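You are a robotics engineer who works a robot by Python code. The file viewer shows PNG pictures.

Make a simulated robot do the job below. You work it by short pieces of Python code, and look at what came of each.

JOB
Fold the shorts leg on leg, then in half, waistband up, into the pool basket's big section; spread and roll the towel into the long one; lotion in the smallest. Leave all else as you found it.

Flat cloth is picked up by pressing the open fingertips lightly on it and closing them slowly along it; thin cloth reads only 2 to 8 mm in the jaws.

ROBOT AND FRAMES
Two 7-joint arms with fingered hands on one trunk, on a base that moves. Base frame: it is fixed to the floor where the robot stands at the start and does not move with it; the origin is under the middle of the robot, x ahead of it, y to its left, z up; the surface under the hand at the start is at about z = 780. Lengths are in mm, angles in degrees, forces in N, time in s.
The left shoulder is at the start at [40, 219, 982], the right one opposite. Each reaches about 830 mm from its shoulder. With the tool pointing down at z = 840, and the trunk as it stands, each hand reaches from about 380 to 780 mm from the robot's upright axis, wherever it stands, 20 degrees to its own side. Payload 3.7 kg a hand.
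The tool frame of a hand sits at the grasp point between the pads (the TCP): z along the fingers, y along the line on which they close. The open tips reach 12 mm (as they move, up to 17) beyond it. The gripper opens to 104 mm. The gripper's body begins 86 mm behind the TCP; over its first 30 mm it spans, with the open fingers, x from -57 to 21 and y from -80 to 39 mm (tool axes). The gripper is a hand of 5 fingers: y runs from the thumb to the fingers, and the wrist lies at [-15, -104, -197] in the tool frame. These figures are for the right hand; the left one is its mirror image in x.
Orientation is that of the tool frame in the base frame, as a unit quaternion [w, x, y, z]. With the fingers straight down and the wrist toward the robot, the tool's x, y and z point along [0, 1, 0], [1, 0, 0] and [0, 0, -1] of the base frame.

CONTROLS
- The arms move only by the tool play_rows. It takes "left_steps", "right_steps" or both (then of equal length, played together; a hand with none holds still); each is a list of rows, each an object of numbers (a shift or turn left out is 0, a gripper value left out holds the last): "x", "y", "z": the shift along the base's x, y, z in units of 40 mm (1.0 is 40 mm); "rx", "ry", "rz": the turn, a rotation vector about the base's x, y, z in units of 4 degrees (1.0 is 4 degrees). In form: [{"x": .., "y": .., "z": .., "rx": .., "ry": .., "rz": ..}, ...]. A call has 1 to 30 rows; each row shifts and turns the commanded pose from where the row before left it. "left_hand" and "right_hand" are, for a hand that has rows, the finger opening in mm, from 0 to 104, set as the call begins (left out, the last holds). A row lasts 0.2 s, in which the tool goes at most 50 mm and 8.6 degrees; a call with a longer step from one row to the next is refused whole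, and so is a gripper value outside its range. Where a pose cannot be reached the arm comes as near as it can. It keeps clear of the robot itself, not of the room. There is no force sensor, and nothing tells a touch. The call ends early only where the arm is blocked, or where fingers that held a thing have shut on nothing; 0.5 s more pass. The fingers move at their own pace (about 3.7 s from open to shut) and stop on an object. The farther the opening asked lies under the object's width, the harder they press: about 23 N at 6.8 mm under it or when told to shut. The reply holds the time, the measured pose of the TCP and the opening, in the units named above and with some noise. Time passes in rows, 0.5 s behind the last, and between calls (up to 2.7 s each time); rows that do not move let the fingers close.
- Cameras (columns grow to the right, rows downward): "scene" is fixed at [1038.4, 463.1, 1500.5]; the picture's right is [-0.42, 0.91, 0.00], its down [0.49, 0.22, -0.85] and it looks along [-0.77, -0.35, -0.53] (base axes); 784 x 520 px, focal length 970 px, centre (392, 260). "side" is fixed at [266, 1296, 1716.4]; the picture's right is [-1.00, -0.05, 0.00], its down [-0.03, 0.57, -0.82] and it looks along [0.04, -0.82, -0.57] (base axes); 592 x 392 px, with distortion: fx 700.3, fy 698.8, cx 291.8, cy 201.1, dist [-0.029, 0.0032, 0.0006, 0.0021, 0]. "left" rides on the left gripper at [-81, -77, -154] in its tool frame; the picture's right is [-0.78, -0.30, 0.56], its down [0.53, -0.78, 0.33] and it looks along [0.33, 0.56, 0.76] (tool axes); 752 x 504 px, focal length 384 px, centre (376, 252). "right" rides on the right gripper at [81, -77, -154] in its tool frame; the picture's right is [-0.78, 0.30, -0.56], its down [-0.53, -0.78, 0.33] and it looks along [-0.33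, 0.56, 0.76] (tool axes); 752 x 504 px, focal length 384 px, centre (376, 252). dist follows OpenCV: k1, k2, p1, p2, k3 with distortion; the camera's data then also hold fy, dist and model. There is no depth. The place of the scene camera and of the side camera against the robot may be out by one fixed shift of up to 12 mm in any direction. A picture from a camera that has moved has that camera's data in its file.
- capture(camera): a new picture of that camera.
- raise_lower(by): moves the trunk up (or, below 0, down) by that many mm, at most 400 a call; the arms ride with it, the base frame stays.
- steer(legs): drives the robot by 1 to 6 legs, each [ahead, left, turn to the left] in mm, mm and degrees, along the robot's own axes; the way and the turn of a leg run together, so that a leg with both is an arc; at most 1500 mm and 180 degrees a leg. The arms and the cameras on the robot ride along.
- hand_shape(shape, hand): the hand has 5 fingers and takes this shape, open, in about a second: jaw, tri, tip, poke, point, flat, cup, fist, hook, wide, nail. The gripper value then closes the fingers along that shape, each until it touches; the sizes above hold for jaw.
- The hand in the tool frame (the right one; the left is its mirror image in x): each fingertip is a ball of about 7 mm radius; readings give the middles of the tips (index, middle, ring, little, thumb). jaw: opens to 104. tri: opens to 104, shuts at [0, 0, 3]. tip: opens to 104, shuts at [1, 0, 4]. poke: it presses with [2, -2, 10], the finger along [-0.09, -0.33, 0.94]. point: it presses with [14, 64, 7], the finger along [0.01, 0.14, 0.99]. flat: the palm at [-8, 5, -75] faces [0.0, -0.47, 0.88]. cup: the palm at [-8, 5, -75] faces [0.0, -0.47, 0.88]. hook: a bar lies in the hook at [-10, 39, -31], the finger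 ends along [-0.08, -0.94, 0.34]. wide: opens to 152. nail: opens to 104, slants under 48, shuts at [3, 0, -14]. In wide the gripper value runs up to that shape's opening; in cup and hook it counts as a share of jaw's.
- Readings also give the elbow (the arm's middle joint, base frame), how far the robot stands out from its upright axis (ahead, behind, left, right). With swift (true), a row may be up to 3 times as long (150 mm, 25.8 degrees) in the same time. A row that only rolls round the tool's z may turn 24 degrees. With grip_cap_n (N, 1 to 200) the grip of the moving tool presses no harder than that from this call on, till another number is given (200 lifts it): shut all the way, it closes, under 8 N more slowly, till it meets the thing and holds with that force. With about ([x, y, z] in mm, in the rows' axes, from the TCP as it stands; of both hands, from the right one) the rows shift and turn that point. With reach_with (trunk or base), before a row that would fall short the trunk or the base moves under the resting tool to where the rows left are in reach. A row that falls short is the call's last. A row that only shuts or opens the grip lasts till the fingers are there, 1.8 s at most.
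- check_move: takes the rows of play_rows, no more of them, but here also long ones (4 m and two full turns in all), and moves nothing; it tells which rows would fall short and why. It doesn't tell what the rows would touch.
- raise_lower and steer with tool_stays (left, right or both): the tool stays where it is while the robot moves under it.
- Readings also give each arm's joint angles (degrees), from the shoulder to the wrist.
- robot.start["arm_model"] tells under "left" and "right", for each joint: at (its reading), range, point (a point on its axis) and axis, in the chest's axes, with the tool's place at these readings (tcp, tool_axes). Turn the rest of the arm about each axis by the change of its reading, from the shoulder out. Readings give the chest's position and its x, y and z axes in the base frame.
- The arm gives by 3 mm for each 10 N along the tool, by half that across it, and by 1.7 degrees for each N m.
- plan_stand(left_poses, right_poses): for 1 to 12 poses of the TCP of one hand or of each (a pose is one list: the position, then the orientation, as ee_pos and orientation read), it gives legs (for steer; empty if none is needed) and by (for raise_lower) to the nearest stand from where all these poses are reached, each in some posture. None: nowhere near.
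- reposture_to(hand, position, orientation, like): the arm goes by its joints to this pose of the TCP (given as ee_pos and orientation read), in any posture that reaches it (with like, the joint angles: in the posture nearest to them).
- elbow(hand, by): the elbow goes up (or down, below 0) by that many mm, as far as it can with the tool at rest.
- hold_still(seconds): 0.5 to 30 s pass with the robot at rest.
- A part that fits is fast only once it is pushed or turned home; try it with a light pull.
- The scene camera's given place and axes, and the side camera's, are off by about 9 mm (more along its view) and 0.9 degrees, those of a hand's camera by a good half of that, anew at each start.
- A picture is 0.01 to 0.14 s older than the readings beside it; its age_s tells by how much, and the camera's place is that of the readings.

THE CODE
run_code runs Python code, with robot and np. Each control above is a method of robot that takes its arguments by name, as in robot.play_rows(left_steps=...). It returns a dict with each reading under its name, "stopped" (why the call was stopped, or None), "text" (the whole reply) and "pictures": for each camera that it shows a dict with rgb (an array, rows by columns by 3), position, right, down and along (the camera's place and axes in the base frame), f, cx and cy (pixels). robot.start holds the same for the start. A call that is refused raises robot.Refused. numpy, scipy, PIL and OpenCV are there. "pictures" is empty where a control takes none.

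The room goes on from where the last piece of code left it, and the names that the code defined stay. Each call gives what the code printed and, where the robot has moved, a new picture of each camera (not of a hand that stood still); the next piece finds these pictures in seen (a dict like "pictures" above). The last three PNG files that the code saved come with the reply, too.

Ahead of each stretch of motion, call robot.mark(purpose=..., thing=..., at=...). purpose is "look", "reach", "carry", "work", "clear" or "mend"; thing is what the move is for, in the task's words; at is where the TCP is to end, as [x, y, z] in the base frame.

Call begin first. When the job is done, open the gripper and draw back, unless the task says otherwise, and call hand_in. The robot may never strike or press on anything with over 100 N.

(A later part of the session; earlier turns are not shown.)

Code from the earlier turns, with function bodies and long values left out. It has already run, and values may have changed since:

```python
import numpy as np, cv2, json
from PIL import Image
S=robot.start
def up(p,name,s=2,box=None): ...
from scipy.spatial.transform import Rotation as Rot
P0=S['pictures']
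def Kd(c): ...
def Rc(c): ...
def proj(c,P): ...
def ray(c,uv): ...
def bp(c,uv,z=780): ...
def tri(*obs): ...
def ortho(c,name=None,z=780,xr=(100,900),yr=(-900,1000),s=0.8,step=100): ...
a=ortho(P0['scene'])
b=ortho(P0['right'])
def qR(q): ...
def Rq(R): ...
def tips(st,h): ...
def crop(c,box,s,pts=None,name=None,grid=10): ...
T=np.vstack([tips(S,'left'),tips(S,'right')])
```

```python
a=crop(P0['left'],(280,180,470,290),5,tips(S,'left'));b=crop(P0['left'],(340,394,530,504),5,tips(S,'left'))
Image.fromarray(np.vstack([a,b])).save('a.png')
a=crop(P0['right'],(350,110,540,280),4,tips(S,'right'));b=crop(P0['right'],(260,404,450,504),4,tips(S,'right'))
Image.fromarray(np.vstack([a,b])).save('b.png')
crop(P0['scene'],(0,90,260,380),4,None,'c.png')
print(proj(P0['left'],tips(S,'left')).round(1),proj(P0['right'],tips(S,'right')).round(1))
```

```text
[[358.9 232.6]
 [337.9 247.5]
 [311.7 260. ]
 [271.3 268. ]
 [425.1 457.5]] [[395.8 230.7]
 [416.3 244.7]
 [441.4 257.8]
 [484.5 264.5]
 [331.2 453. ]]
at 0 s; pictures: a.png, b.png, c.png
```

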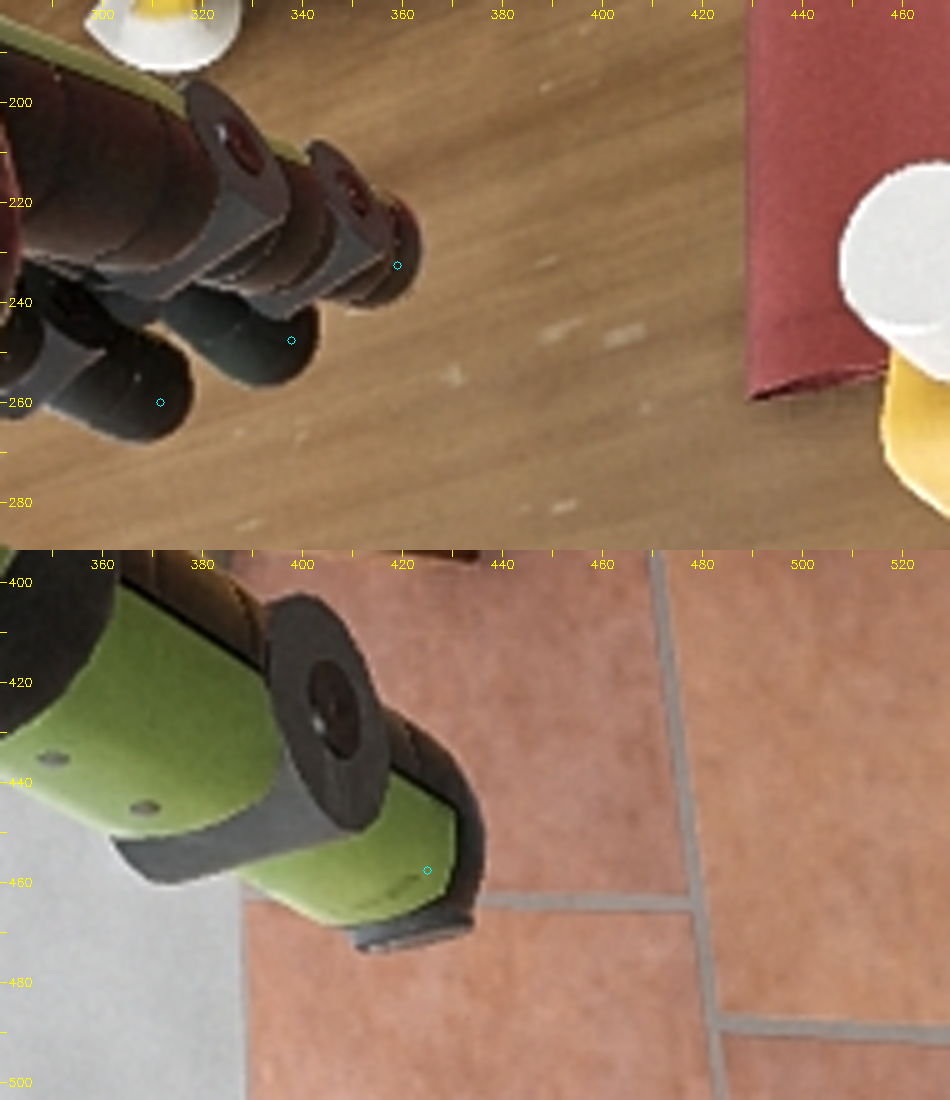

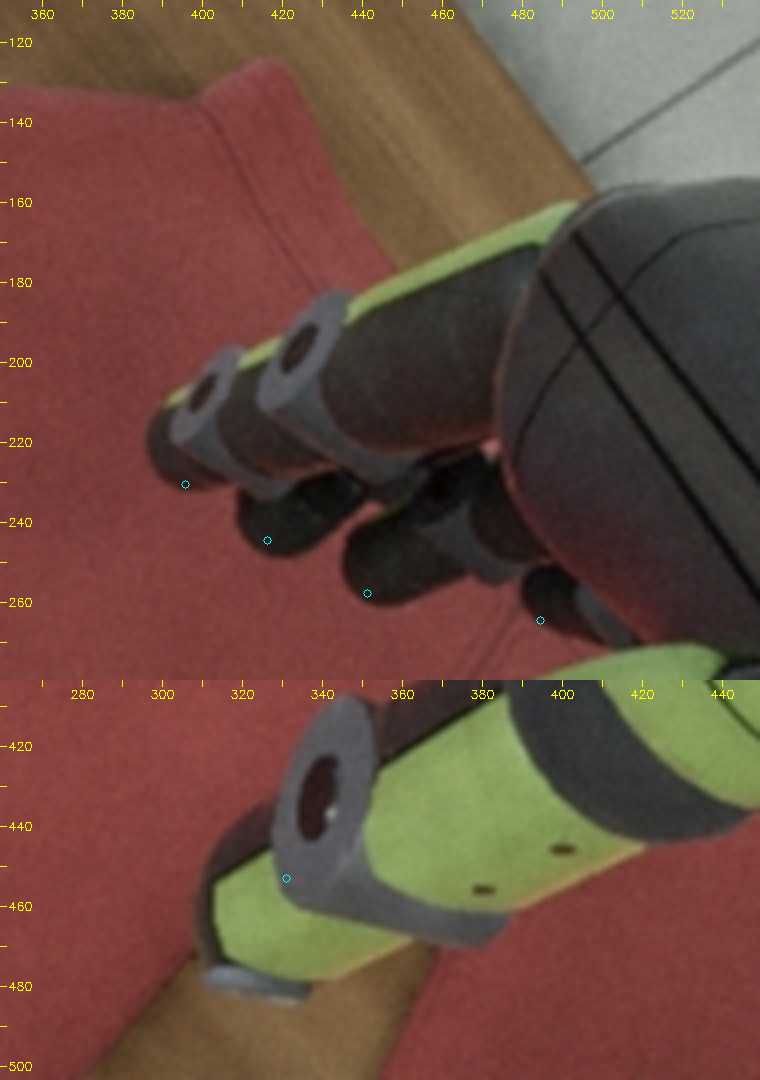

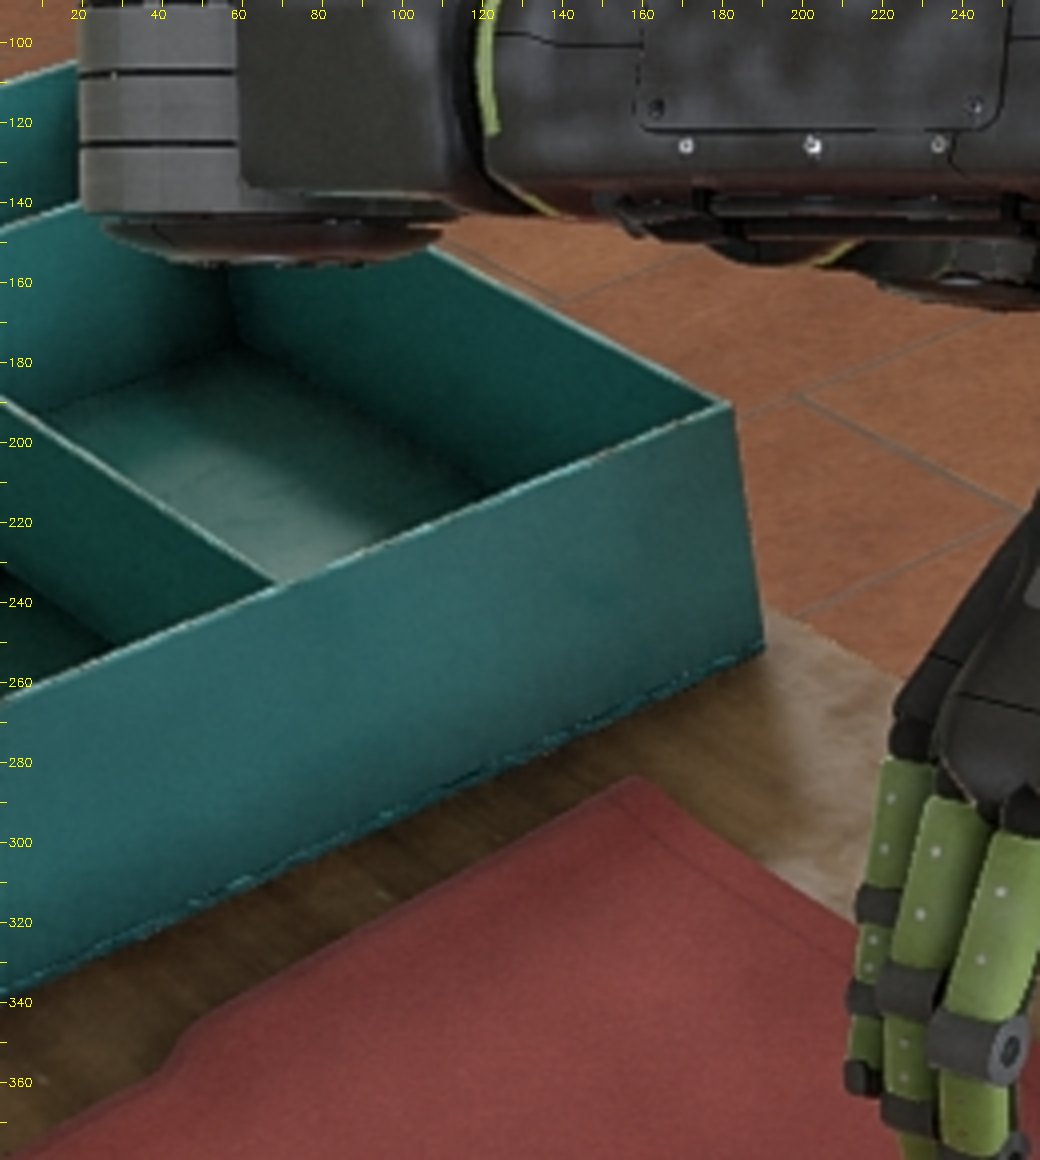

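```python
from scipy.optimize import least_squares
def fixcam(c,p):
    # p: rotvec (deg, camera axes), shift (mm, camera axes)
    d=dict(c); R=Rc(c)
    R2=Rot.from_rotvec(np.radians(p[:3])).as_matrix()@R
    d['right'],d['down'],d['along']=R2; d['position']=np.array(c['position'])+R.T@p[3:6]
    return d
TL,TR=tips(S,'left'),tips(S,'right')
known=[('side',P0['side'],TR[0],(212.3,164),1),('side',P0['side'],TR[4],(270.2,163.7),1),('side',P0['side'],TL[4],(370.3,205),1),('side',P0['side'],TL[2],(300.8,211),1)]
for p,uv in zip(TR,[(267.5,394.5),(250.5,391.5),(233,383.5),(216,358.5),(324.7,319)]): known.append(('scene',P0['scene'],p,uv,3))
for p,uv in zip(TL,[(553,286.5),(570.5,293),(589,294),(610,277)]): known.append(('scene',P0['scene'],p,uv,3))
for p,uv in zip(TL[[0,1,2,4]],[(353,230),(333,246),(307.5,257),(418,454)]): known.append(('left',P0['left'],p,uv,2))
for p,uv in zip(TR[[0,1,2,3,4]],[(397,221),(419.5,238),(446,250),(489,259),(326,460)]): known.append(('right',P0['right'],p,uv,4))
shared={
 'hemLo':(1,[('side',(258,301.3)),('left',(430,259))]),
 'hemLi':(1,[('side',(307.5,222.5)),('scene',(336.5,401)),('left',(747,176))]),
 'hemRi':(1,[('side',(319.5,206)),('scene',(295.5,376))]),
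 'crotch':(1,[('side',(238,197)),('scene',(180,469)),('left',(711,3))]),
 'waistL':(1,[('side',(85.7,211.3)),('right',(419,124))]),
 'notchR':(1,[('side',(286,139.5)),('scene',(42,355))]),
 'notchL':(1,[('side',(179,270)),('left',(437,131)),('right',(190,160))]),
 'cap':(0,[('side',(295.5,227)),('scene',(499,359.3)),('left',(466,229.5))]),
 'divTop':(0,[('side',(340.5,103)),('scene',(68,236))]),
}
cams=['side','scene','left','right']
sh_obs={k:(fl,[(c,P0[c],uv) for c,uv in o]) for k,(fl,o) in shared.items()}
def solve():
    names=list(sh_obs)
    x0=np.concatenate([np.zeros(24),[783]]+[tri(*[(pc,uv) for c,pc,uv in sh_obs[k][1]])[0] for k in names])
    def res(x):
        C={c:x[6*i:6*i+6] for i,c in enumerate(cams)};r=[]
        for c in cams:
            fx=c in('side','scene')
            r+=list(C[c][:3]/(0.7 if fx else 0.5)); r+=list(C[c][3:]/(9 if fx else 4))
        r.append((x[24]-783)/5)
        for c,pc,p,uv,sg in known: r+=list((proj(fixcam(pc,C[c]),p)-uv)/sg)
        for i,k in enumerate(names):
            p=x[25+3*i:28+3*i]
            if sh_obs[k][0]: r.append((p[2]-x[24])/1.5)
            for c,pc,uv in sh_obs[k][1]: r+=list((proj(fixcam(pc,C[c]),p)-uv)/(1 if c=='side' else 2))
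        return np.array(r)
    o=least_squares(res,x0,loss='soft_l1')
    C={c:o.x[6*i:6*i+6] for i,c in enumerate(cams)}
    print('cost',o.cost,'z',o.x[24]); 
    for c in cams: print(c,C[c].round(2))
    for i,k in enumerate(names): print(k,o.x[25+3*i:28+3*i].round(1))
    print(o.fun[25:].round(1))
    return C
CAL=solve()
def fx(pics): return {k:fixcam(v,CAL[k]) for k,v in pics.items()}
F0=fx(P0)
print('waistR',bp(F0['side'],(171.7,134),783),'hemRo',bp(F0['scene'],(159,283.5),783))
print('basket bottom corner near', bp(F0['scene'],(190.5,252),780),'far',bp(F0['side'],(215.5,112),780))
for z in (860,870,880,890):
    print(z,bp(F0['scene'],(182,190.5),z).round(0),bp(F0['side'],(214.5,81.5),z).round(0))
```

```text
cost 19.292840086219655 z 785.1738925317783
side [ 0.21 -0.08  0.32  4.31 -4.96  9.25]
scene [-1.13  0.37  0.02 -2.08  1.2   5.38]
left [ 0.15 -0.52 -0.25  1.38  0.9  -0.16]
right [ 0.23  0.92 -0.07  2.21  2.01  3.89]
hemLo [372.1 296.1 786.3]
hemLi [282.   33.1 785.4]
hemRi [257.7 -32.9 784.8]
crotch [448.  -62.3 785.1]
waistL [788.6  20.7 785.6]
notchR [ 352.1 -335.3  784.8]
notchL [539.3 208.8 784.6]
cap [301.7 229.4 920.4]
divTop [ 209.1 -402.9  861.6]
[ 1.4  1.7  0.5  1.3 -0.3 -0.4  0.2 -0.5 -0.1  0.1 -0.   0.1  0.3 -0.1
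  0.7  0.4 -0.1  1.1 -0.  -0.3 -0.1 -0.5  0.  -0.5 -0.4  0.1 -0.   0.1
 -0.5 -0.4 -0.8  0.4  0.5 -0.3  0.3  1.  -0.   0.4 -0.2  0.7  0.   0.1
  1.3 -2.3  0.7 -1.   0.4  1.9  0.8  0.2  0.3 -0.2 -0.5  0.3 -0.1  0.3
 -0.3 -0.3 -0.1  0.2 -0.5 -0.1  0.3 -1.1  0.1  0.4 -0.1  0.1  0.3 -0.3
  0.3 -0.   0.6 -0.3 -0.4 -0.1  0.2 -0.5 -0.4  0.  -0.3  1.7 -1.7 -1.1
 -0.6  0.1 -0.5 -0.2  0.4 -0.1  0.3 -0.1  0.3 -0.1 -0.3]
waistR [ 661.09144488 -350.41204108  783.        ] hemRo [ 158.67098629 -305.35028033  783.        ]
basket bottom corner near [  66.42300062 -318.84034611  780.        ] far [ 561.40871555 -489.47219888  780.        ]
860 [  36. -345.  860.] [ 564. -522.  860.]
870 [  51. -332.  870.] [ 561. -501.  870.]
880 [  67. -319.  880.] [ 557. -480.  880.]
890 [  83. -307.  890.] [ 554. -459.  890.]
at 0 s; pictures: none, as the robot has not moved
```

```python
TH=-19.0
RT=Rot.from_euler('z',TH,degrees=True)
def W(p): return RT.apply(np.array(p,float))      # table->base
def Tb(p): return RT.inv().apply(np.array(p,float)) # base->table
def bpt(c,uv,z=780): return Tb(bp(c,uv,z)).round(1)
def orthoT(c,name=None,z=783,xr=(100,950),yr=(-900,900),s=0.85,step=100,pts=None):
    xs=np.arange(xr[1],xr[0],-1/s); ys=np.arange(yr[1],yr[0],-1/s)
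    X,Y=np.meshgrid(xs,ys,indexing='ij')
    Pp=np.stack([X,Y,np.full_like(X,z)],-1)
    uv=proj(c,Pp@RT.as_matrix().T).astype(np.float32)
    uv=np.nan_to_num(uv,nan=-10)
    im=cv2.remap(np.ascontiguousarray(c['rgb']),uv[...,0],uv[...,1],cv2.INTER_CUBIC)
    if step:
        ov=im.copy()
        XS=range(int(np.ceil(xr[0]/step))*step,xr[1]+1,step);YS=range(int(np.ceil(yr[0]/step))*step,yr[1]+1,step)
        for x in XS:
            r=int(round((xr[1]-x)*s)); cv2.line(ov,(0,r),(im.shape[1],r),(255,255,255),1)
        for y in YS:
            q=int(round((yr[1]-y)*s)); cv2.line(ov,(q,0),(q,im.shape[0]),(255,255,255),1)
        im=cv2.addWeighted(im,0.7,ov,0.3,0)
        for x in XS:
            r=int(round((xr[1]-x)*s)); cv2.putText(im,str(x),(2,r-2),0,0.45,(0,255,255),1)
        for y in YS:
            q=int(round((yr[1]-y)*s)); cv2.putText(im,str(y),(q+2,12),0,0.45,(0,255,255),1)
    if pts is not None:
        for p in pts: cv2.circle(im,(int(round((yr[1]-p[1])*s)),int(round((xr[1]-p[0])*s))),4,(0,255,0),1)
    if name: Image.fromarray(im).save(name)
    return im
orthoT(F0['side'],'o1.png');orthoT(F0['left'],'o2.png',yr=(-200,1000),xr=(50,1000),s=1.1)
a=orthoT(F0['side'],z=878,yr=(-900,-150),xr=(100,800),s=1.1);b=orthoT(F0['scene'],z=878,yr=(-900,-150),xr=(100,800),s=1.1)
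Image.fromarray(np.hstack([a,b])).save('o3.png')
print('table far right corner',bpt(F0['side'],(228,44.3)),'far left',bpt(F0['left'],(246,69)), bpt(F0['left'],(230,173)))
print('front edge',bpt(F0['side'],(278,391)),bpt(F0['side'],(370,214)),bpt(F0['scene'],(670,519)),bpt(F0['scene'],(191,241.5)),bpt(F0['left'],(360,370)),bpt(F0['left'],(740,324)))
print('back edge',bpt(F0['side'],(36,201)))
print('lotion cap',Tb([301.7,229.4,920.4]))
```

```text
table far right corner [ 878.5 -745.8  780. ] far left [881.1 841.5 780. ] [573.4 839.6 780. ]
front edge [136.4 581.3 780. ] [138.4  32.9 780. ] [145.7 488.8 780. ] [ 148.1 -304.3  780. ] [144.7 512.8 780. ] [142.9 163.7 780. ]
back edge [877.5 278.3 780. ]
lotion cap [210.57761963 315.12587344 920.4       ]
at 0 s; pictures: o1.png, o2.png, o3.png
```

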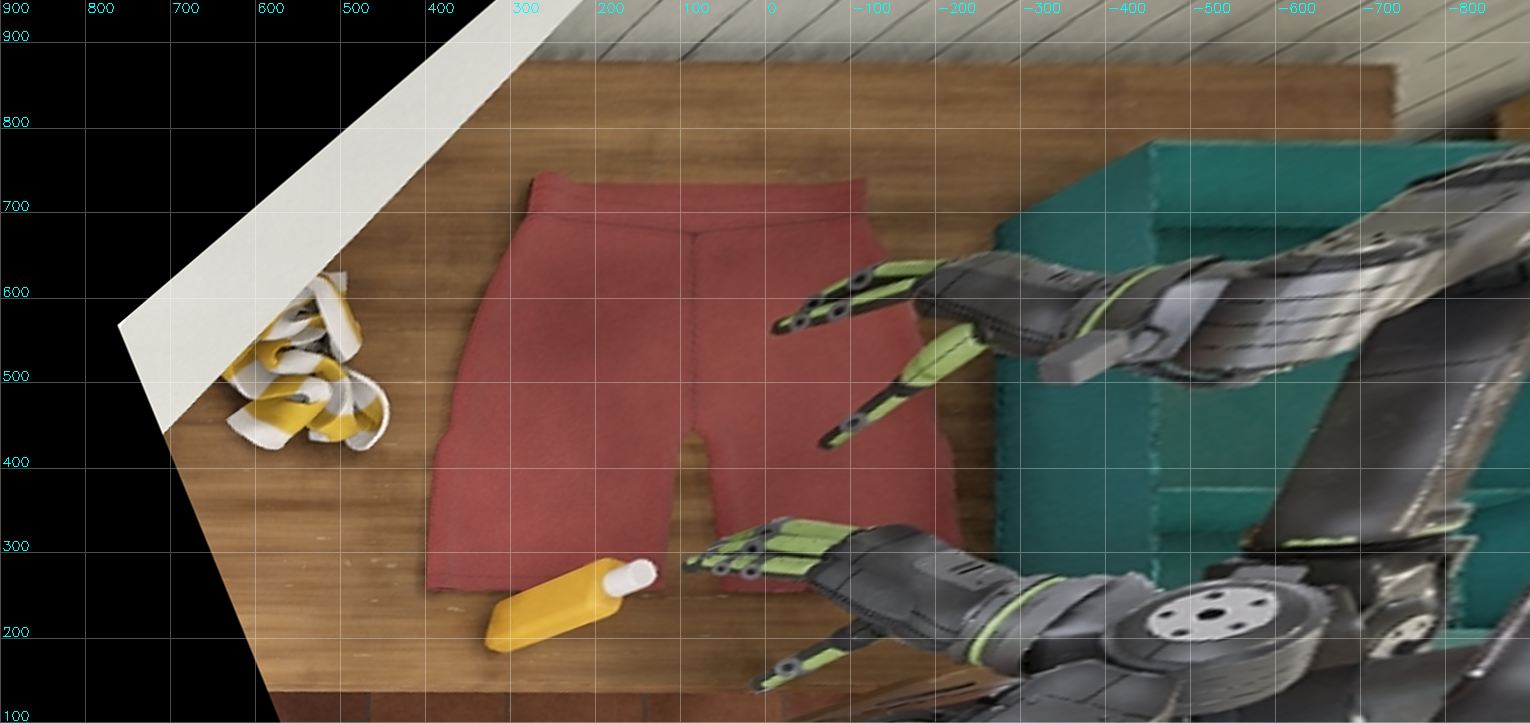

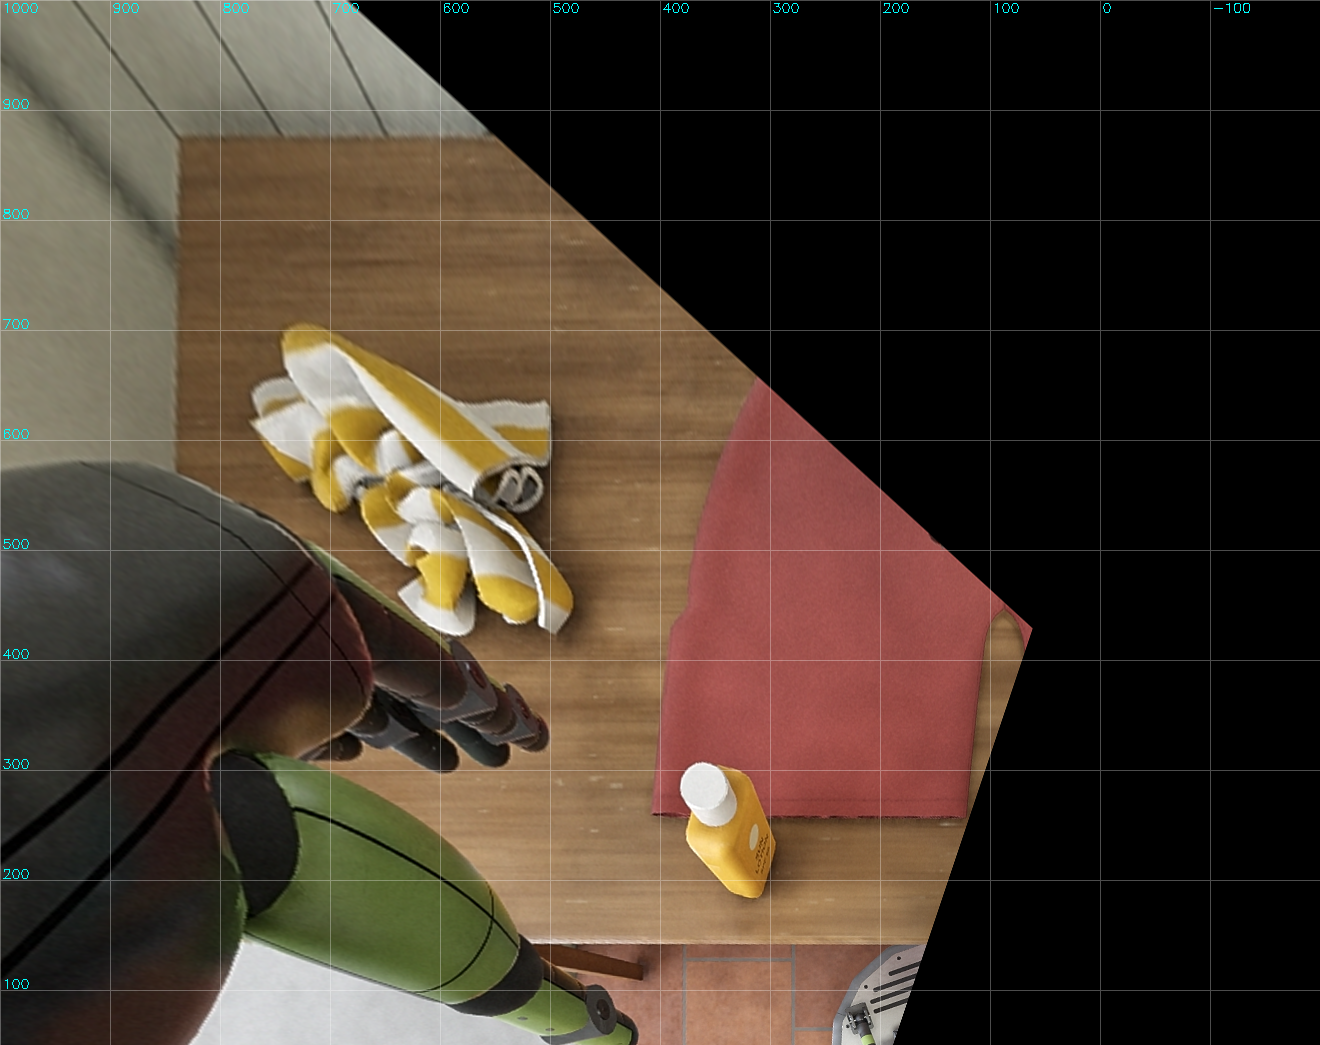

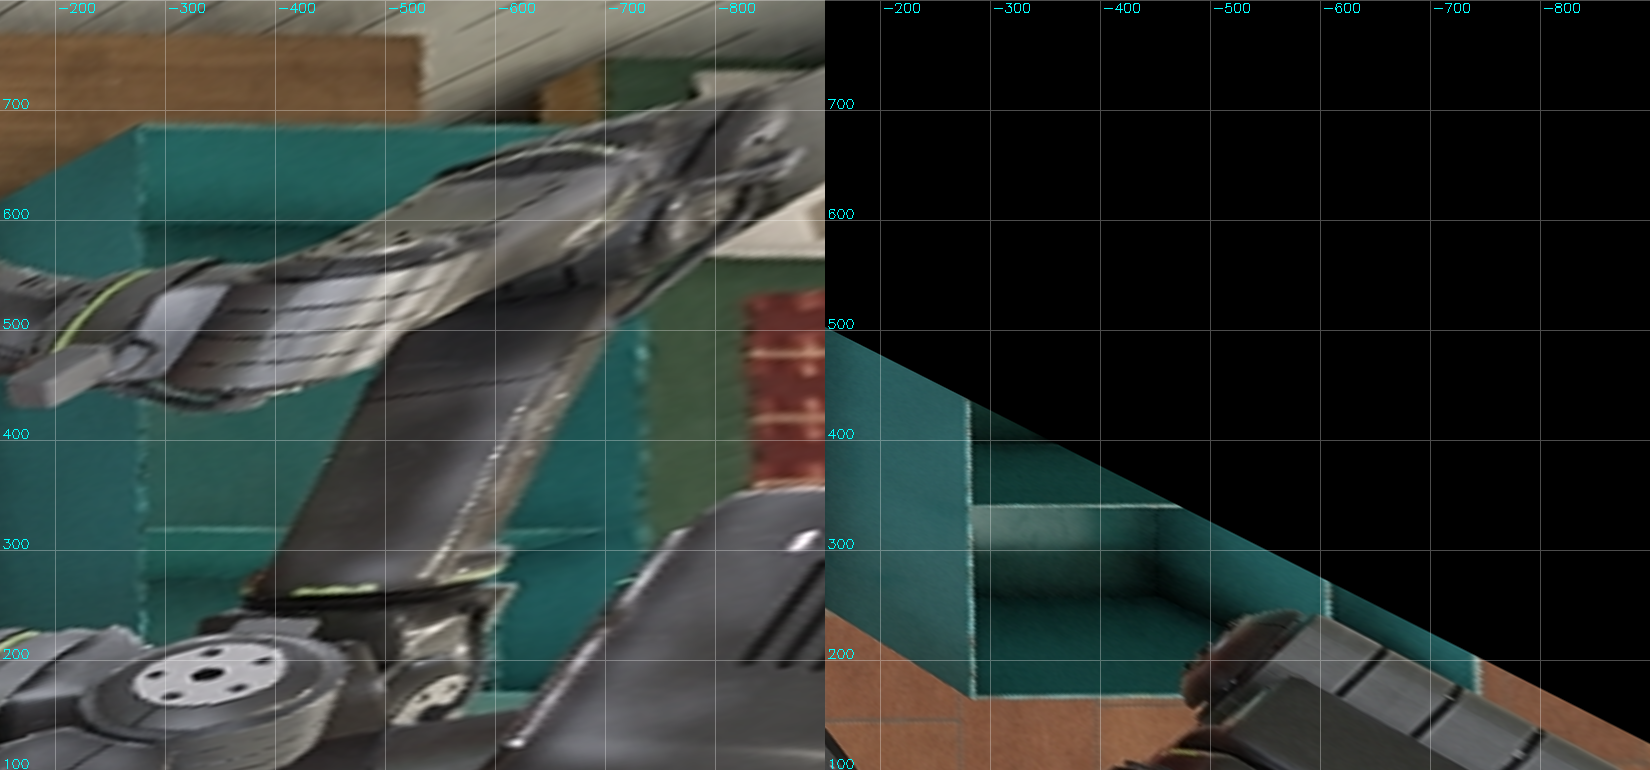

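```python
AM=S['arm_model']
R0=Rot.from_matrix(np.array([[0,1,0],[1,0,0],[0,0,-1.]]).T)
def ori(yaw=0,pitch=0,roll=0):
    # table-frame yaw; pitch>0 fingers tilt toward tool +y; roll about closing axis
    return RT*Rot.from_euler('z',yaw,degrees=True)*Rot.from_euler('x',roll,degrees=True)*Rot.from_euler('y',-pitch,degrees=True)*R0
ARM={}
for h in('left','right'):
    m=AM[h]; ax=np.array(m['axis'],float); ax/=np.linalg.norm(ax,axis=1)[:,None]
    Rt=np.array(m['tool_axes'],float).T; u,s_,vt=np.linalg.svd(Rt)
    ARM[h]=dict(q0=np.array(m['at']),rng=np.array(m['range']),pt=np.array(m['point'],float),ax=ax,tcp=np.array(m['tcp']),R=u@vt)
def rod(a,t):
    K=np.array([[0,-a[2],a[1]],[a[2],0,-a[0]],[-a[1],a[0],0]]);return np.eye(3)+np.sin(t)*K+(1-np.cos(t))*K@K
def fk(h,q):
    A=ARM[h];R=np.eye(3);t=np.zeros(3);pts=[];axs=[]
    for i in range(7):
        pts.append(R@A['pt'][i]+t);axs.append(R@A['ax'][i])
        Ri=rod(A['ax'][i],np.radians(q[i]-A['q0'][i]));ti=A['pt'][i]-Ri@A['pt'][i]
        t=R@ti+t;R=R@Ri
    return R@A['tcp']+t,R@A['R'],np.array(pts),np.array(axs)
def ik(h,p,R,q,it=80,elb=None):
    A=ARM[h];q=np.array(q,float);lo=A['rng'][:,0]+3;hi=A['rng'][:,1]-3
    for k in range(it):
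        t,Rr,pts,axs=fk(h,q)
        e=np.concatenate([p-t,200*Rot.from_matrix(R@Rr.T).as_rotvec()])
        J=np.vstack([np.cross(axs,t-pts).T,200*axs.T])
        Ji=J.T@np.linalg.inv(J@J.T+100*np.eye(6))
        n=np.linalg.norm(e)
        if n<0.3 and (elb is None or k>25): break
        dq=Ji@(e*min(1,80/max(n,1e-9)))
        mid=(lo+hi)/2; g=-0.08*((q-mid)/((hi-lo)/2))**5
        if elb is not None:
            Je=np.zeros(7);Je[:3]=np.cross(axs[:3],pts[3]-pts[:3])[:,2]; g=g+Je*np.clip(elb-pts[3][2],-60,60)*2e-5
        if k<it-12: dq+=(np.eye(7)-np.linalg.pinv(J)@J)@g
        q=np.clip(q+np.degrees(dq),lo,hi)
    t,Rr,pts,axs=fk(h,q)
    return q,np.linalg.norm(p-t)+np.degrees(Rot.from_matrix(R@Rr.T).magnitude()),pts
def to_chest(stand,pT,R):
    # stand=(a,b,heading_table,chest z)
    Rb=Rot.from_euler('z',stand[2],degrees=True)
    p=Rb.inv().apply(np.array(pT,float)-[stand[0],stand[1],stand[3]])
    return p,(Rb.inv()*RT.inv()*R).as_matrix()
def test(stand,h,poses,q=None,elb=None,pr=True):
    q=ARM[h]['q0'] if q is None else q; out=[]
    for pT,R in poses:
        p,Rm=to_chest(stand,pT,R); q,e,pts=ik(h,p,Rm,q,elb=elb); out.append((q,e,pts))
        if pr: print(h,np.round(pT),'err %.1f'%e,'q',q.round(0),'elbow',pts[3].round(0),'wrist',pts[5].round(0))
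    return out
for st in [(0,100,19,982),(0,150,19,982),(-10,180,25,982)]:
    print(st)
    test(st,'right',[((705,262,795),ori(y,0,r)) for y,r in[(30,0),(45,0),(60,0),(60,-15),(75,-20),(90,-25)]])
    test(st,'left',[((295,385,795),ori(y)) for y in(-45,-70,-90)])
# floor things behind the robot
for uv in[(681,249),(206,70),(303,37),(565,140)]: print(bpt(F0['scene'],uv,0))
print('table leg',bpt(F0['side'],(400,275),0),bpt(F0['left'],(435,390),0))
r=robot.plan_stand(left_poses=[list(W((295,385,795)))+Rq(ori(-90)),list(W((295,-215,800)))+Rq(ori(-90))],right_poses=[list(W((705,262,795)))+Rq(ori(45)),list(W((705,-96,800)))+Rq(ori(45))])
print(r['text'])
```

```text
(0, 100, 19, 982)
right [705 262 795] err 0.0 q [  91.    7.  -90.   38. -104.   56. -156.] elbow [ 357. -242.    5.] wrist [ 620. -111.   10.]
right [705 262 795] err 21.7 q [  90.    7.  -88.   31.  -91.   55. -169.] elbow [ 357. -238.    3.] wrist [ 632. -136.   11.]
right [705 262 795] err 70.3 q [  89.    1.  -73.   15.  -88.   59. -169.] elbow [ 358. -208.    0.] wrist [ 647. -161.   11.]
right [705 262 795] err 39.4 q [  93.    9.  -97.   40.  -91.   49. -169.] elbow [ 356. -249.   15.] wrist [ 618. -117.    9.]
right [705 262 795] err 78.8 q [  90.    9.  -86.   37.  -90.   51. -169.] elbow [ 356. -250.    0.] wrist [ 625. -133.   11.]
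right [705 262 795] err 133.2 q [  88.    3.  -69.   20.  -89.   56. -169.] elbow [ 358. -219.   -4.] wrist [ 644. -157.   16.]
left [295 385 795] err 44.3 q [ -63.  112.   64.  127.  -78.   45. -169.] elbow [163. 506.  54.] wrist [340. 274.  25.]
left [295 385 795] err 192.8 q [ -63.  113.   81.  116.  -54.   58. -169.] elbow [170. 501.  64.] wrist [369. 291. 117.]
left [295 385 795] err 272.3 q [ -63.  116.   91.  112.  -44.   68. -169.] elbow [180. 493.  74.] wrist [366. 290. 175.]
(0, 150, 19, 982)
right [705 262 795] err 0.0 q [  91.   18.  -91.   51. -105.   57. -153.] elbow [ 347. -302.    7.] wrist [ 603. -158.   10.]
right [705 262 795] err 14.8 q [  91.   18.  -90.   46.  -91.   54. -169.] elbow [ 347. -301.    5.] wrist [ 616. -183.   10.]
right [705 262 795] err 65.7 q [  87.   12.  -73.   29.  -89.   62. -169.] elbow [ 354. -267.   -9.] wrist [ 640. -205.   14.]
right [705 262 795] err 33.8 q [  95.   19. -100.   53.  -91.   48. -169.] elbow [ 345. -306.   24.] wrist [ 602. -164.    9.]
right [705 262 795] err 72.9 q [  90.   20.  -88.   50.  -90.   50. -169.] elbow [ 345. -310.    2.] wrist [ 608. -179.   10.]
right [705 262 795] err 119.0 q [  86.   17.  -73.   42.  -90.   56. -169.] elbow [ 349. -295.  -18.] wrist [ 624. -199.   14.]
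left [295 385 795] err 9.7 q [ -54.  123.   50.  132.  -84.   34. -169.] elbow [197. 475. 101.] wrist [323. 226.  10.]
left [295 385 795] err 155.3 q [ -63.  119.   79.  123.  -61.   51. -169.] elbow [193. 486.  75.] wrist [353. 240.  99.]
left [295 385 795] err 245.5 q [ -63.  120.   91.  118.  -49.   61. -169.] elbow [198. 481.  82.] wrist [347. 241. 164.]
(-10, 180, 25, 982)
right [705 262 795] err 0.0 q [  92.   33.  -92.   63. -106.   57. -150.] elbow [ 316. -379.    9.] wrist [ 580. -252.   10.]
right [705 262 795] err 9.2 q [  92.   34.  -91.   58.  -92.   54. -169.] elbow [ 315. -380.    8.] wrist [ 590. -278.   10.]
right [705 262 795] err 54.7 q [  85.   30.  -74.   47.  -90.   62. -169.] elbow [ 325. -361.  -19.] wrist [ 610. -301.   13.]
right [705 262 795] err 28.4 q [  98.   34. -104.   64.  -91.   46. -169.] elbow [ 312. -381.   34.] wrist [ 577. -257.    8.]
right [705 262 795] err 67.5 q [  91.   35.  -91.   62.  -90.   49. -169.] elbow [ 311. -387.    6.] wrist [ 581. -273.    9.]
right [705 262 795] err 111.3 q [  84.   33.  -73.   56.  -90.   56. -169.] elbow [ 315. -378.  -24.] wrist [ 594. -293.   13.]
left [295 385 795] err 1.6 q [ -57.  139.   53.  127.  -84.   29. -169.] elbow [254. 414. 129.] wrist [341. 160.  10.]
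left [295 385 795] err 160.0 q [ -63.  132.   81.  120.  -64.   48. -169.] elbow [243. 440. 102.] wrist [357. 170. 115.]
left [295 385 795] err 247.7 q [ -63.  132.   95.  118.  -55.   57. -169.] elbow [243. 438. 107.] wrist [338. 170. 180.]
[-1595.7  -364.8     0. ]
[-1538.  -2670.6     0. ]
[-2134.2 -2701.4     0. ]
[-2013.4 -1088.2     0. ]
table leg [ 181.6 -692.9    0. ] [186.7 783.5   0. ]
legs: [[150.0, 0.0, 0.0], [0.0, 0.0, -15.0]]
by: 100.0
at 0 s; pictures: scene, side
```

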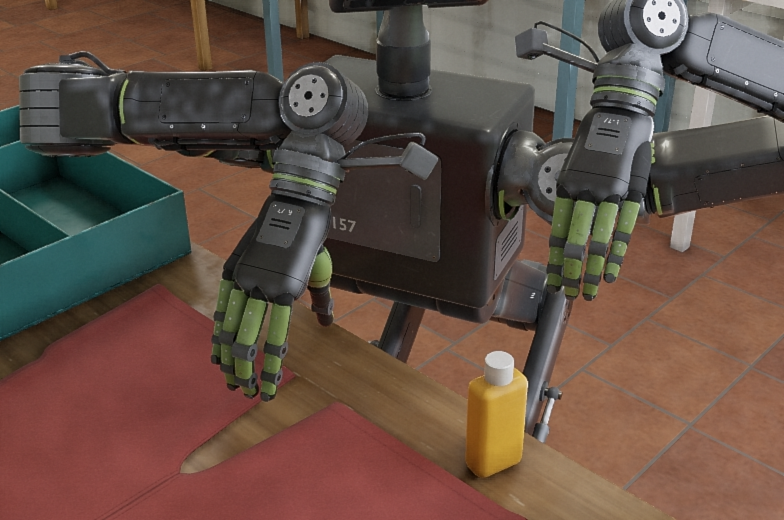

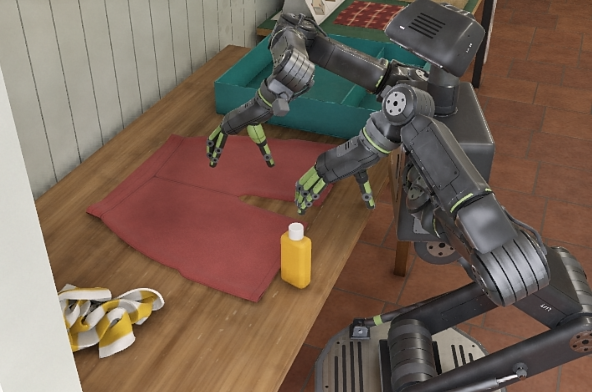

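```python
import time
def bpy(c,uv,y):
    r=ray(c,uv); return (c['position']+r*(y-c['position'][1])/r[1]).round(0)
for uv in[(490,131),(485,308),(485,322),(533,90),(523,245)]: print('scene',bpy(F0['scene'],uv,150))
for uv in[(399,238),(403,143),(493,143),(470,240)]: print('side',bpy(F0['side'],uv,150))
def row(p0,R0_,p1,R1):
    d=(np.array(p1)-np.array(p0))/40; r=np.degrees((R1*R0_.inv()).as_rotvec())/4
    return dict(x=float(d[0]),y=float(d[1]),z=float(d[2]),rx=float(r[0]),ry=float(r[1]),rz=float(r[2]))
ST=S
def cur(h): return np.array(ST[h+'_ee_pos'],float),qR(ST[h+'_orientation'])
def emu(stand,pT,R):
    p,Rm=to_chest(stand,pT,R)
    Rch=Rot.from_matrix(np.array(ST['chest axes']).T)
    return np.array(ST['chest position'])+Rch.apply(p),Rch*Rot.from_matrix(Rm)
def chk(seq):
    # seq: list of (stand,Lpose,Rpose)
    out={}
    for i,h in enumerate(('left','right')):
        if seq[0][1+i] is None: continue
        p,R=cur(h);rows=[]
        for s_ in seq:
            p1,R1=emu(s_[0],*s_[1+i]); rows.append(row(p,R,p1,R1));p,R=p1,R1
        out[h+'_steps']=rows
    return robot.check_move(**out)
t=time.time()
st=(20,100,10,1050)
r=chk([(st,((295,385,950),ori(-30)),((690,255,880),ori(30))),(st,((295,385,795),ori(-30)),((705,262,795),ori(30)))])
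print(r['text'],[k for k in r],time.time()-t)
```

```text
scene [ 133.  150. 1082.]
scene [117. 150. 846.]
scene [114. 150. 824.]
scene [ -14.  150. 1075.]
scene [-23. 150. 859.]
side [ 94. 150. 840.]
side [ 107.  150. 1063.]
side [ -57.  150. 1069.]
side [-49. 150. 841.]
every row is in reach
left fingertips at the last pose, as now bent (base frame): [[361.0, 191.0, 724.0], [373.0, 204.0, 723.0], [384.0, 216.0, 727.0], [392.0, 229.0, 746.0], [275.0, 271.0, 725.0]]
right fingertips at the last pose, as now bent (base frame): [[755.0, 66.0, 724.0], [762.0, 51.0, 723.0], [768.0, 35.0, 727.0], [771.0, 20.0, 746.0], [647.0, 21.0, 725.0]] ['stopped', 'text', 'every row is in reach', 'left fingertips at the last pose, as now bent (base frame)', 'right fingertips at the last pose, as now bent (base frame)', 'pictures'] 0.08316159248352051
at 0 s; pictures: scene, side
```

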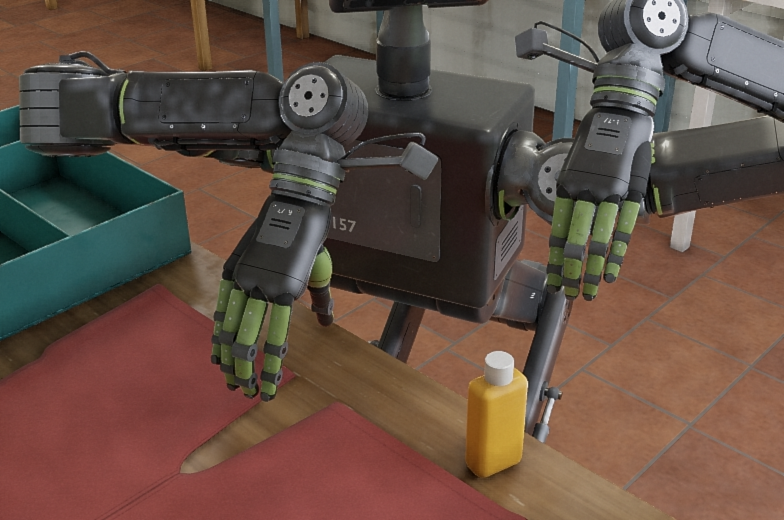

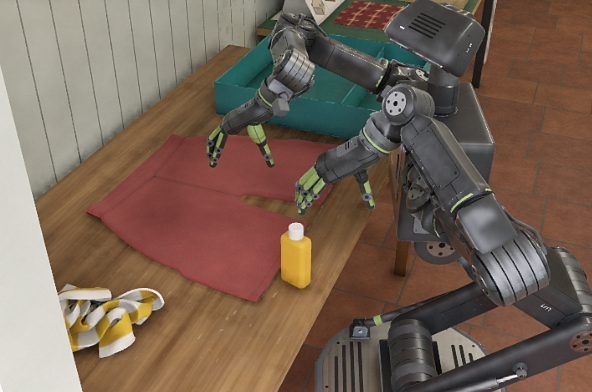

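```python
def okk(r): return r['text'].startswith('every row is in reach')
import itertools
t=time.time()
for st in [(40,100,0,1020),(40,100,10,1020),(40,150,10,1060),(60,150,0,1100),(30,100,20,1100)]:
    L=[y for y in(-90,-75,-60,-45,-30,-15,0,45,90) if okk(chk([(st,((295,385,950),ori(y)),((650,100,950),ori(0))),(st,((295,385,795),ori(y)),((650,100,950),ori(0)))]))]
    Rr=[y for y in(-90,-45,0,15,30,45,60,75,90) if okk(chk([(st,None,((690,255,880),ori(y))),(st,None,((705,262,795),ori(y)))]))]
    print('start',st,L,Rr)
for st in [(40,100,0,1020),(40,0,0,1020),(0,0,0,1020),(40,-100,0,1020),(0,-100,0,1020),(0,-150,0,1060),(0,-100,10,1060),(0,-100,-10,1060)]:
    L=[y for y in(-90,-75,-60,-45,-30,-15,0) if okk(chk([(st,((330,100,950),ori(y/2)),((680,-96,850),ori(20))),(st,((295,-215,800),ori(y)),((705,-96,800),ori(20)))]))]
    Rr=[y for y in(-90,-45,0,15,30,45,60,75,90) if okk(chk([(st,None,((690,-96,880),ori(y))),(st,None,((705,-96,795),ori(y)))]))]
    print('end',st,L,Rr)
print(time.time()-t)
st=(40,0,0,1020);y=-45
print(chk([(st,((330,100,950),ori(y/2)),((680,-96,850),ori(20))),(st,((295,-215,800),ori(y)),((705,-96,800),ori(20)))])['text'])
```

```text
start (40, 100, 0, 1020) [] []
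start (40, 100, 10, 1020) [] [0, 15, 30]
start (40, 150, 10, 1060) [] [0, 15, 30]
start (60, 150, 0, 1100) [] [0, 15, 30]
start (30, 100, 20, 1100) [] [0, 15, 30, 45]
end (40, 100, 0, 1020) [] [-45, 0, 15]
end (40, 0, 0, 1020) [] [-45, 0, 15, 30]
end (0, 0, 0, 1020) [] [-45, 0, 15]
end (40, -100, 0, 1020) [] [-45, 0, 15, 30]
end (0, -100, 0, 1020) [] [0, 15]
end (0, -150, 0, 1060) [] []
end (0, -100, 10, 1060) [] [-45, 0, 15, 30]
end (0, -100, -10, 1060) [] []
45.212368965148926
left hand would fall short: row 1, 2 (row 1: joint 4 at its end (1 is at the shoulder); short by 151.0 mm and 16.0 degrees; another posture of the arm reaches the last pose; with reach_with the robot looks for a place from which the rows are in reach)
left fingertips at the last pose, as now bent (base frame): [[292.0, -260.0, 760.0], [305.0, -249.0, 759.0], [317.0, -237.0, 763.0], [326.0, -225.0, 782.0], [213.0, -173.0, 761.0]]
right fingertips at the last pose, as now bent (base frame): [[717.0, -70.0, 759.0], [724.0, -86.0, 758.0], [730.0, -102.0, 762.0], [733.0, -117.0, 781.0], [609.0, -116.0, 760.0]]
at 0 s; pictures: scene, side
```

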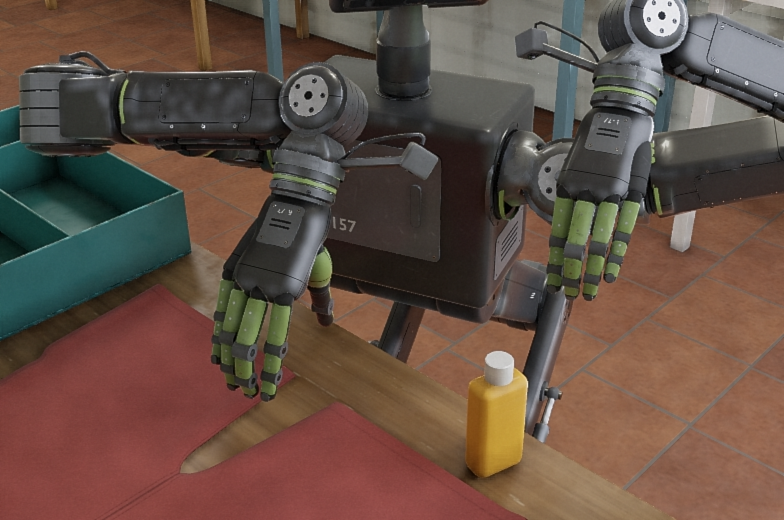

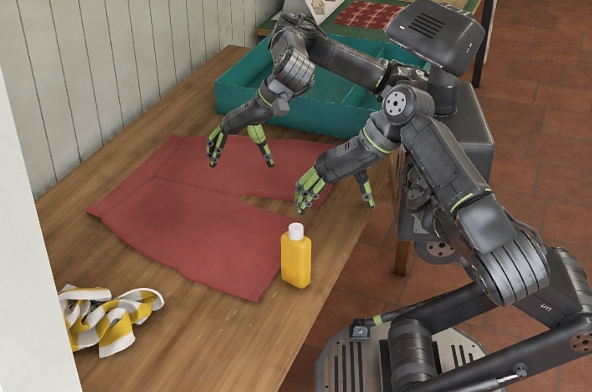

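```python
qL0=np.array([100,25,80,100,-80,-60,0.]);qR0=np.array([95,20,-85,60,90,-55,0.])
print('left now',ARM['left']['q0'],'right now',ARM['right']['q0'])
s1=(25,130,19,1080); s2=(25,-120,19,1080)
print('RIGHT')
o=test(s1,'right',[((600,150,930),ori(60)),((700,255,850),ori(75,0,-15)),((705,262,795),ori(75,0,-15)),((705,208,870),ori(85,10,-15))],q=qR0,elb=60)
o2=test(s2,'right',[((705,-42,870),ori(85,10,-15)),((705,-96,805),ori(95,30,-20))],q=o[-1][0],elb=60)
print('LEFT')
for q0 in([70,50,80,120,70,-70,0.],[70,50,80,120,-100,70,-150.]):
    ol=test(s1,'left',[((330,400,930),ori(-80)),((298,385,795),ori(-90)),((298,208,975),ori(-90))],q=q0,elb=20)
    ol2=test(s2,'left',[((298,-42,975),ori(-90)),((298,-215,805),ori(-90,-15))],q=ol[-1][0],elb=20)
```

```text
left now [  35.72  107.8    28.27  138.72  -58.7    92.91 -125.75] right now [ 113.22    6.71  -80.66   99.63 -101.96   99.78  -89.36]
RIGHT
right [600 150 930] err 0.0 q [ 105.   48. -102.   94.   96.  -51.    6.] elbow [ 261. -443.   54.] wrist [ 481. -248.   47.]
right [700 255 850] err 0.0 q [  99.   19. -118.   58.  115.  -35.  -30.] elbow [ 343. -308.   38.] wrist [ 590. -168.  -36.]
right [705 262 795] err 0.0 q [  95.   14. -127.   51.  128.  -28.  -39.] elbow [ 351. -282.   16.] wrist [ 597. -163.  -91.]
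right [705 208 870] err 0.0 q [  97.   31. -113.   61.  139.  -36.  -67.] elbow [ 319. -370.   27.] wrist [ 584. -260.  -36.]
right [705 -42 870] err 0.0 q [  97.   31. -113.   61.  140.  -36.  -67.] elbow [ 319. -370.   27.] wrist [ 584. -260.  -36.]
right [705 -96 805] err 0.0 q [  73.   36.  -88.   43.  161.  -58. -117.] elbow [ 297. -390.  -78.] wrist [ 579. -376. -158.]
LEFT
left [330 400 930] err 467.4 q [ 111.  -13.  144.    8.  161. -112.  169.] elbow [337. 159.  98.] wrist [613. 107. 184.]
left [298 385 795] err 454.7 q [ 114.  -10.  144.   53.  161. -112.  169.] elbow [335. 175. 112.] wrist [601. 271.  33.]
left [298 208 975] err 0.0 q [ 88.  30. -69. 121. 110. -72. -16.] elbow [325. 357.   0.] wrist [332.  79.  92.]
left [298 -42 975] err 0.0 q [ 92.  31. -74. 121. 112. -68. -18.] elbow [322. 363.  19.] wrist [332.  79.  92.]
left [ 298 -215  805] err 0.0 q [  94.  -12. -103.  101.   89.  -53.    4.] elbow [346. 134.  16.] wrist [ 258. -137.  -57.]
left [330 400 930] err 103.2 q [123. -20. 123. 117.  83. 106.  17.] elbow [301. 124. 157.] wrist [355. 377.  17.]
left [298 385 795] err 73.4 q [121. -20. 144. 116.  80.  77.   2.] elbow [307. 120. 142.] wrist [377. 308. -72.]
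left [298 208 975] err 230.3 q [167. -20. 144. 135.  79.  91.  29.] elbow [124. 119. 292.] wrist [267. 308. 118.]
left [298 -42 975] err 230.3 q [167. -20. 144. 135.  79.  91.  29.] elbow [124. 119. 292.] wrist [267. 308. 118.]
left [ 298 -215  805] err 579.5 q [153. -20. 144. 141. 121.  72.   2.] elbow [194. 119. 262.] wrist [262. 304.  44.]
at 0 s; pictures: none, as the robot has not moved
```

```python
ol=test(s1,'left',[((330,400,930),ori(-80)),((298,385,795),ori(-90)),((298,208,975),ori(-90))],q=[88,50,-80,120,100,-70,-16],elb=20)
def sweep(h,qa,qb,stand,n=11):
    Rb=Rot.from_euler('z',stand[2],degrees=True)
    for s_ in np.linspace(0,1,n):
        q=np.array(qa)+(np.array(qb)-np.array(qa))*s_
        t,R,pts,_=fk(h,q); f=lambda p:(Rb.apply(p)+[stand[0],stand[1],stand[3]]).round(0)
        print(round(s_,1),'tcp',f(t),'wrist',f(pts[5]),'elbow',f(pts[3]),'chestframe tcp',t.round(0))
print('L');sweep('left',ARM['left']['q0'],ol[0][0],s1)
print('R');sweep('right',ARM['right']['q0'],o[0][0],s1)
```

```text
left [330 400 930] err 0.0 q [ 94.  59. -86. 113. 122. -70. -49.] elbow [219. 480.  16.] wrist [407. 257.  47.]
left [298 385 795] err 0.0 q [  94.   57. -113.  115.  120.  -52.  -68.] elbow [229. 473.   8.] wrist [389. 246. -88.]
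left [298 208 975] err 0.0 q [ 92.  31. -74. 121. 112. -68. -18.] elbow [322. 363.  19.] wrist [332.  79.  92.]
L
0.0 tcp [ 153.  464. 1113.] wrist [  48.  443. 1309.] elbow [-150.  616. 1178.] chestframe tcp [230. 275.  33.]
0.1 tcp [ 163.  377. 1131.] wrist [  61.  479. 1302.] elbow [-143.  628. 1152.] chestframe tcp [211. 189.  51.]
0.2 tcp [ 167.  323. 1206.] wrist [  80.  511. 1290.] elbow [-130.  638. 1128.] chestframe tcp [197. 136. 126.]
0.3 tcp [ 183.  330. 1301.] wrist [ 104.  537. 1273.] elbow [-112.  648. 1107.] chestframe tcp [215. 137. 221.]
0.4 tcp [ 230.  390. 1369.] wrist [ 133.  554. 1253.] elbow [ -90.  656. 1090.] chestframe tcp [278. 179. 289.]
0.5 tcp [ 307.  468. 1377.] wrist [ 166.  564. 1232.] elbow [ -64.  661. 1078.] chestframe tcp [377. 228. 297.]
0.6 tcp [ 395.  521. 1314.] wrist [ 201.  564. 1211.] elbow [ -37.  665. 1071.] chestframe tcp [477. 249. 234.]
0.7 tcp [ 458.  527. 1202.] wrist [ 237.  556. 1189.] elbow [  -8.  666. 1069.] chestframe tcp [538. 234. 122.]
0.8 tcp [ 468.  490. 1077.] wrist [ 270.  542. 1168.] elbow [  21.  665. 1073.] chestframe tcp [536. 197.  -3.]
0.9 tcp [418. 439. 977.] wrist [ 301.  524. 1148.] elbow [  50.  661. 1082.] chestframe tcp [ 472.  164. -103.]
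1.0 tcp [330. 400. 930.] wrist [ 327.  505. 1127.] elbow [  76.  655. 1096.] chestframe tcp [ 376.  156. -150.]
R
0.0 tcp [ 400.  328. 1056.] wrist [ 307.  281. 1254.] elbow [ 415.   12. 1208.] chestframe tcp [419.  66. -24.]
0.1 tcp [ 343.  343. 1036.] wrist [ 340.  269. 1247.] elbow [ 423.   -9. 1202.] chestframe tcp [370.  98. -44.]
0.2 tcp [ 295.  362. 1059.] wrist [ 372.  254. 1239.] elbow [ 429.  -31. 1196.] chestframe tcp [330. 131. -21.]
0.3 tcp [ 282.  385. 1114.] wrist [ 403.  236. 1230.] elbow [ 433.  -53. 1189.] chestframe tcp [326. 158.  34.]
0.4 tcp [ 320.  405. 1177.] wrist [ 432.  216. 1219.] elbow [ 436.  -75. 1182.] chestframe tcp [368. 164.  97.]
0.5 tcp [ 404.  410. 1218.] wrist [ 459.  194. 1207.] elbow [ 437.  -97. 1174.] chestframe tcp [449. 142. 138.]
0.6 tcp [ 510.  391. 1215.] wrist [ 485.  170. 1193.] elbow [ 436. -119. 1166.] chestframe tcp [543.  89. 135.]
0.7 tcp [ 604.  345. 1166.] wrist [ 508.  143. 1178.] elbow [ 434. -140. 1158.] chestframe tcp [617.  14.  86.]
0.8 tcp [ 656.  280. 1083.] wrist [ 528.  114. 1162.] elbow [ 430. -162. 1150.] chestframe tcp [646. -64.   3.]
0.9 tcp [653. 211. 995.] wrist [ 546.   84. 1145.] elbow [ 424. -183. 1142.] chestframe tcp [ 620. -128.  -85.]
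1.0 tcp [600. 150. 930.] wrist [ 561.   52. 1127.] elbow [ 416. -203. 1134.] chestframe tcp [ 550. -168. -150.]
at 0 s; pictures: none, as the robot has not moved
```

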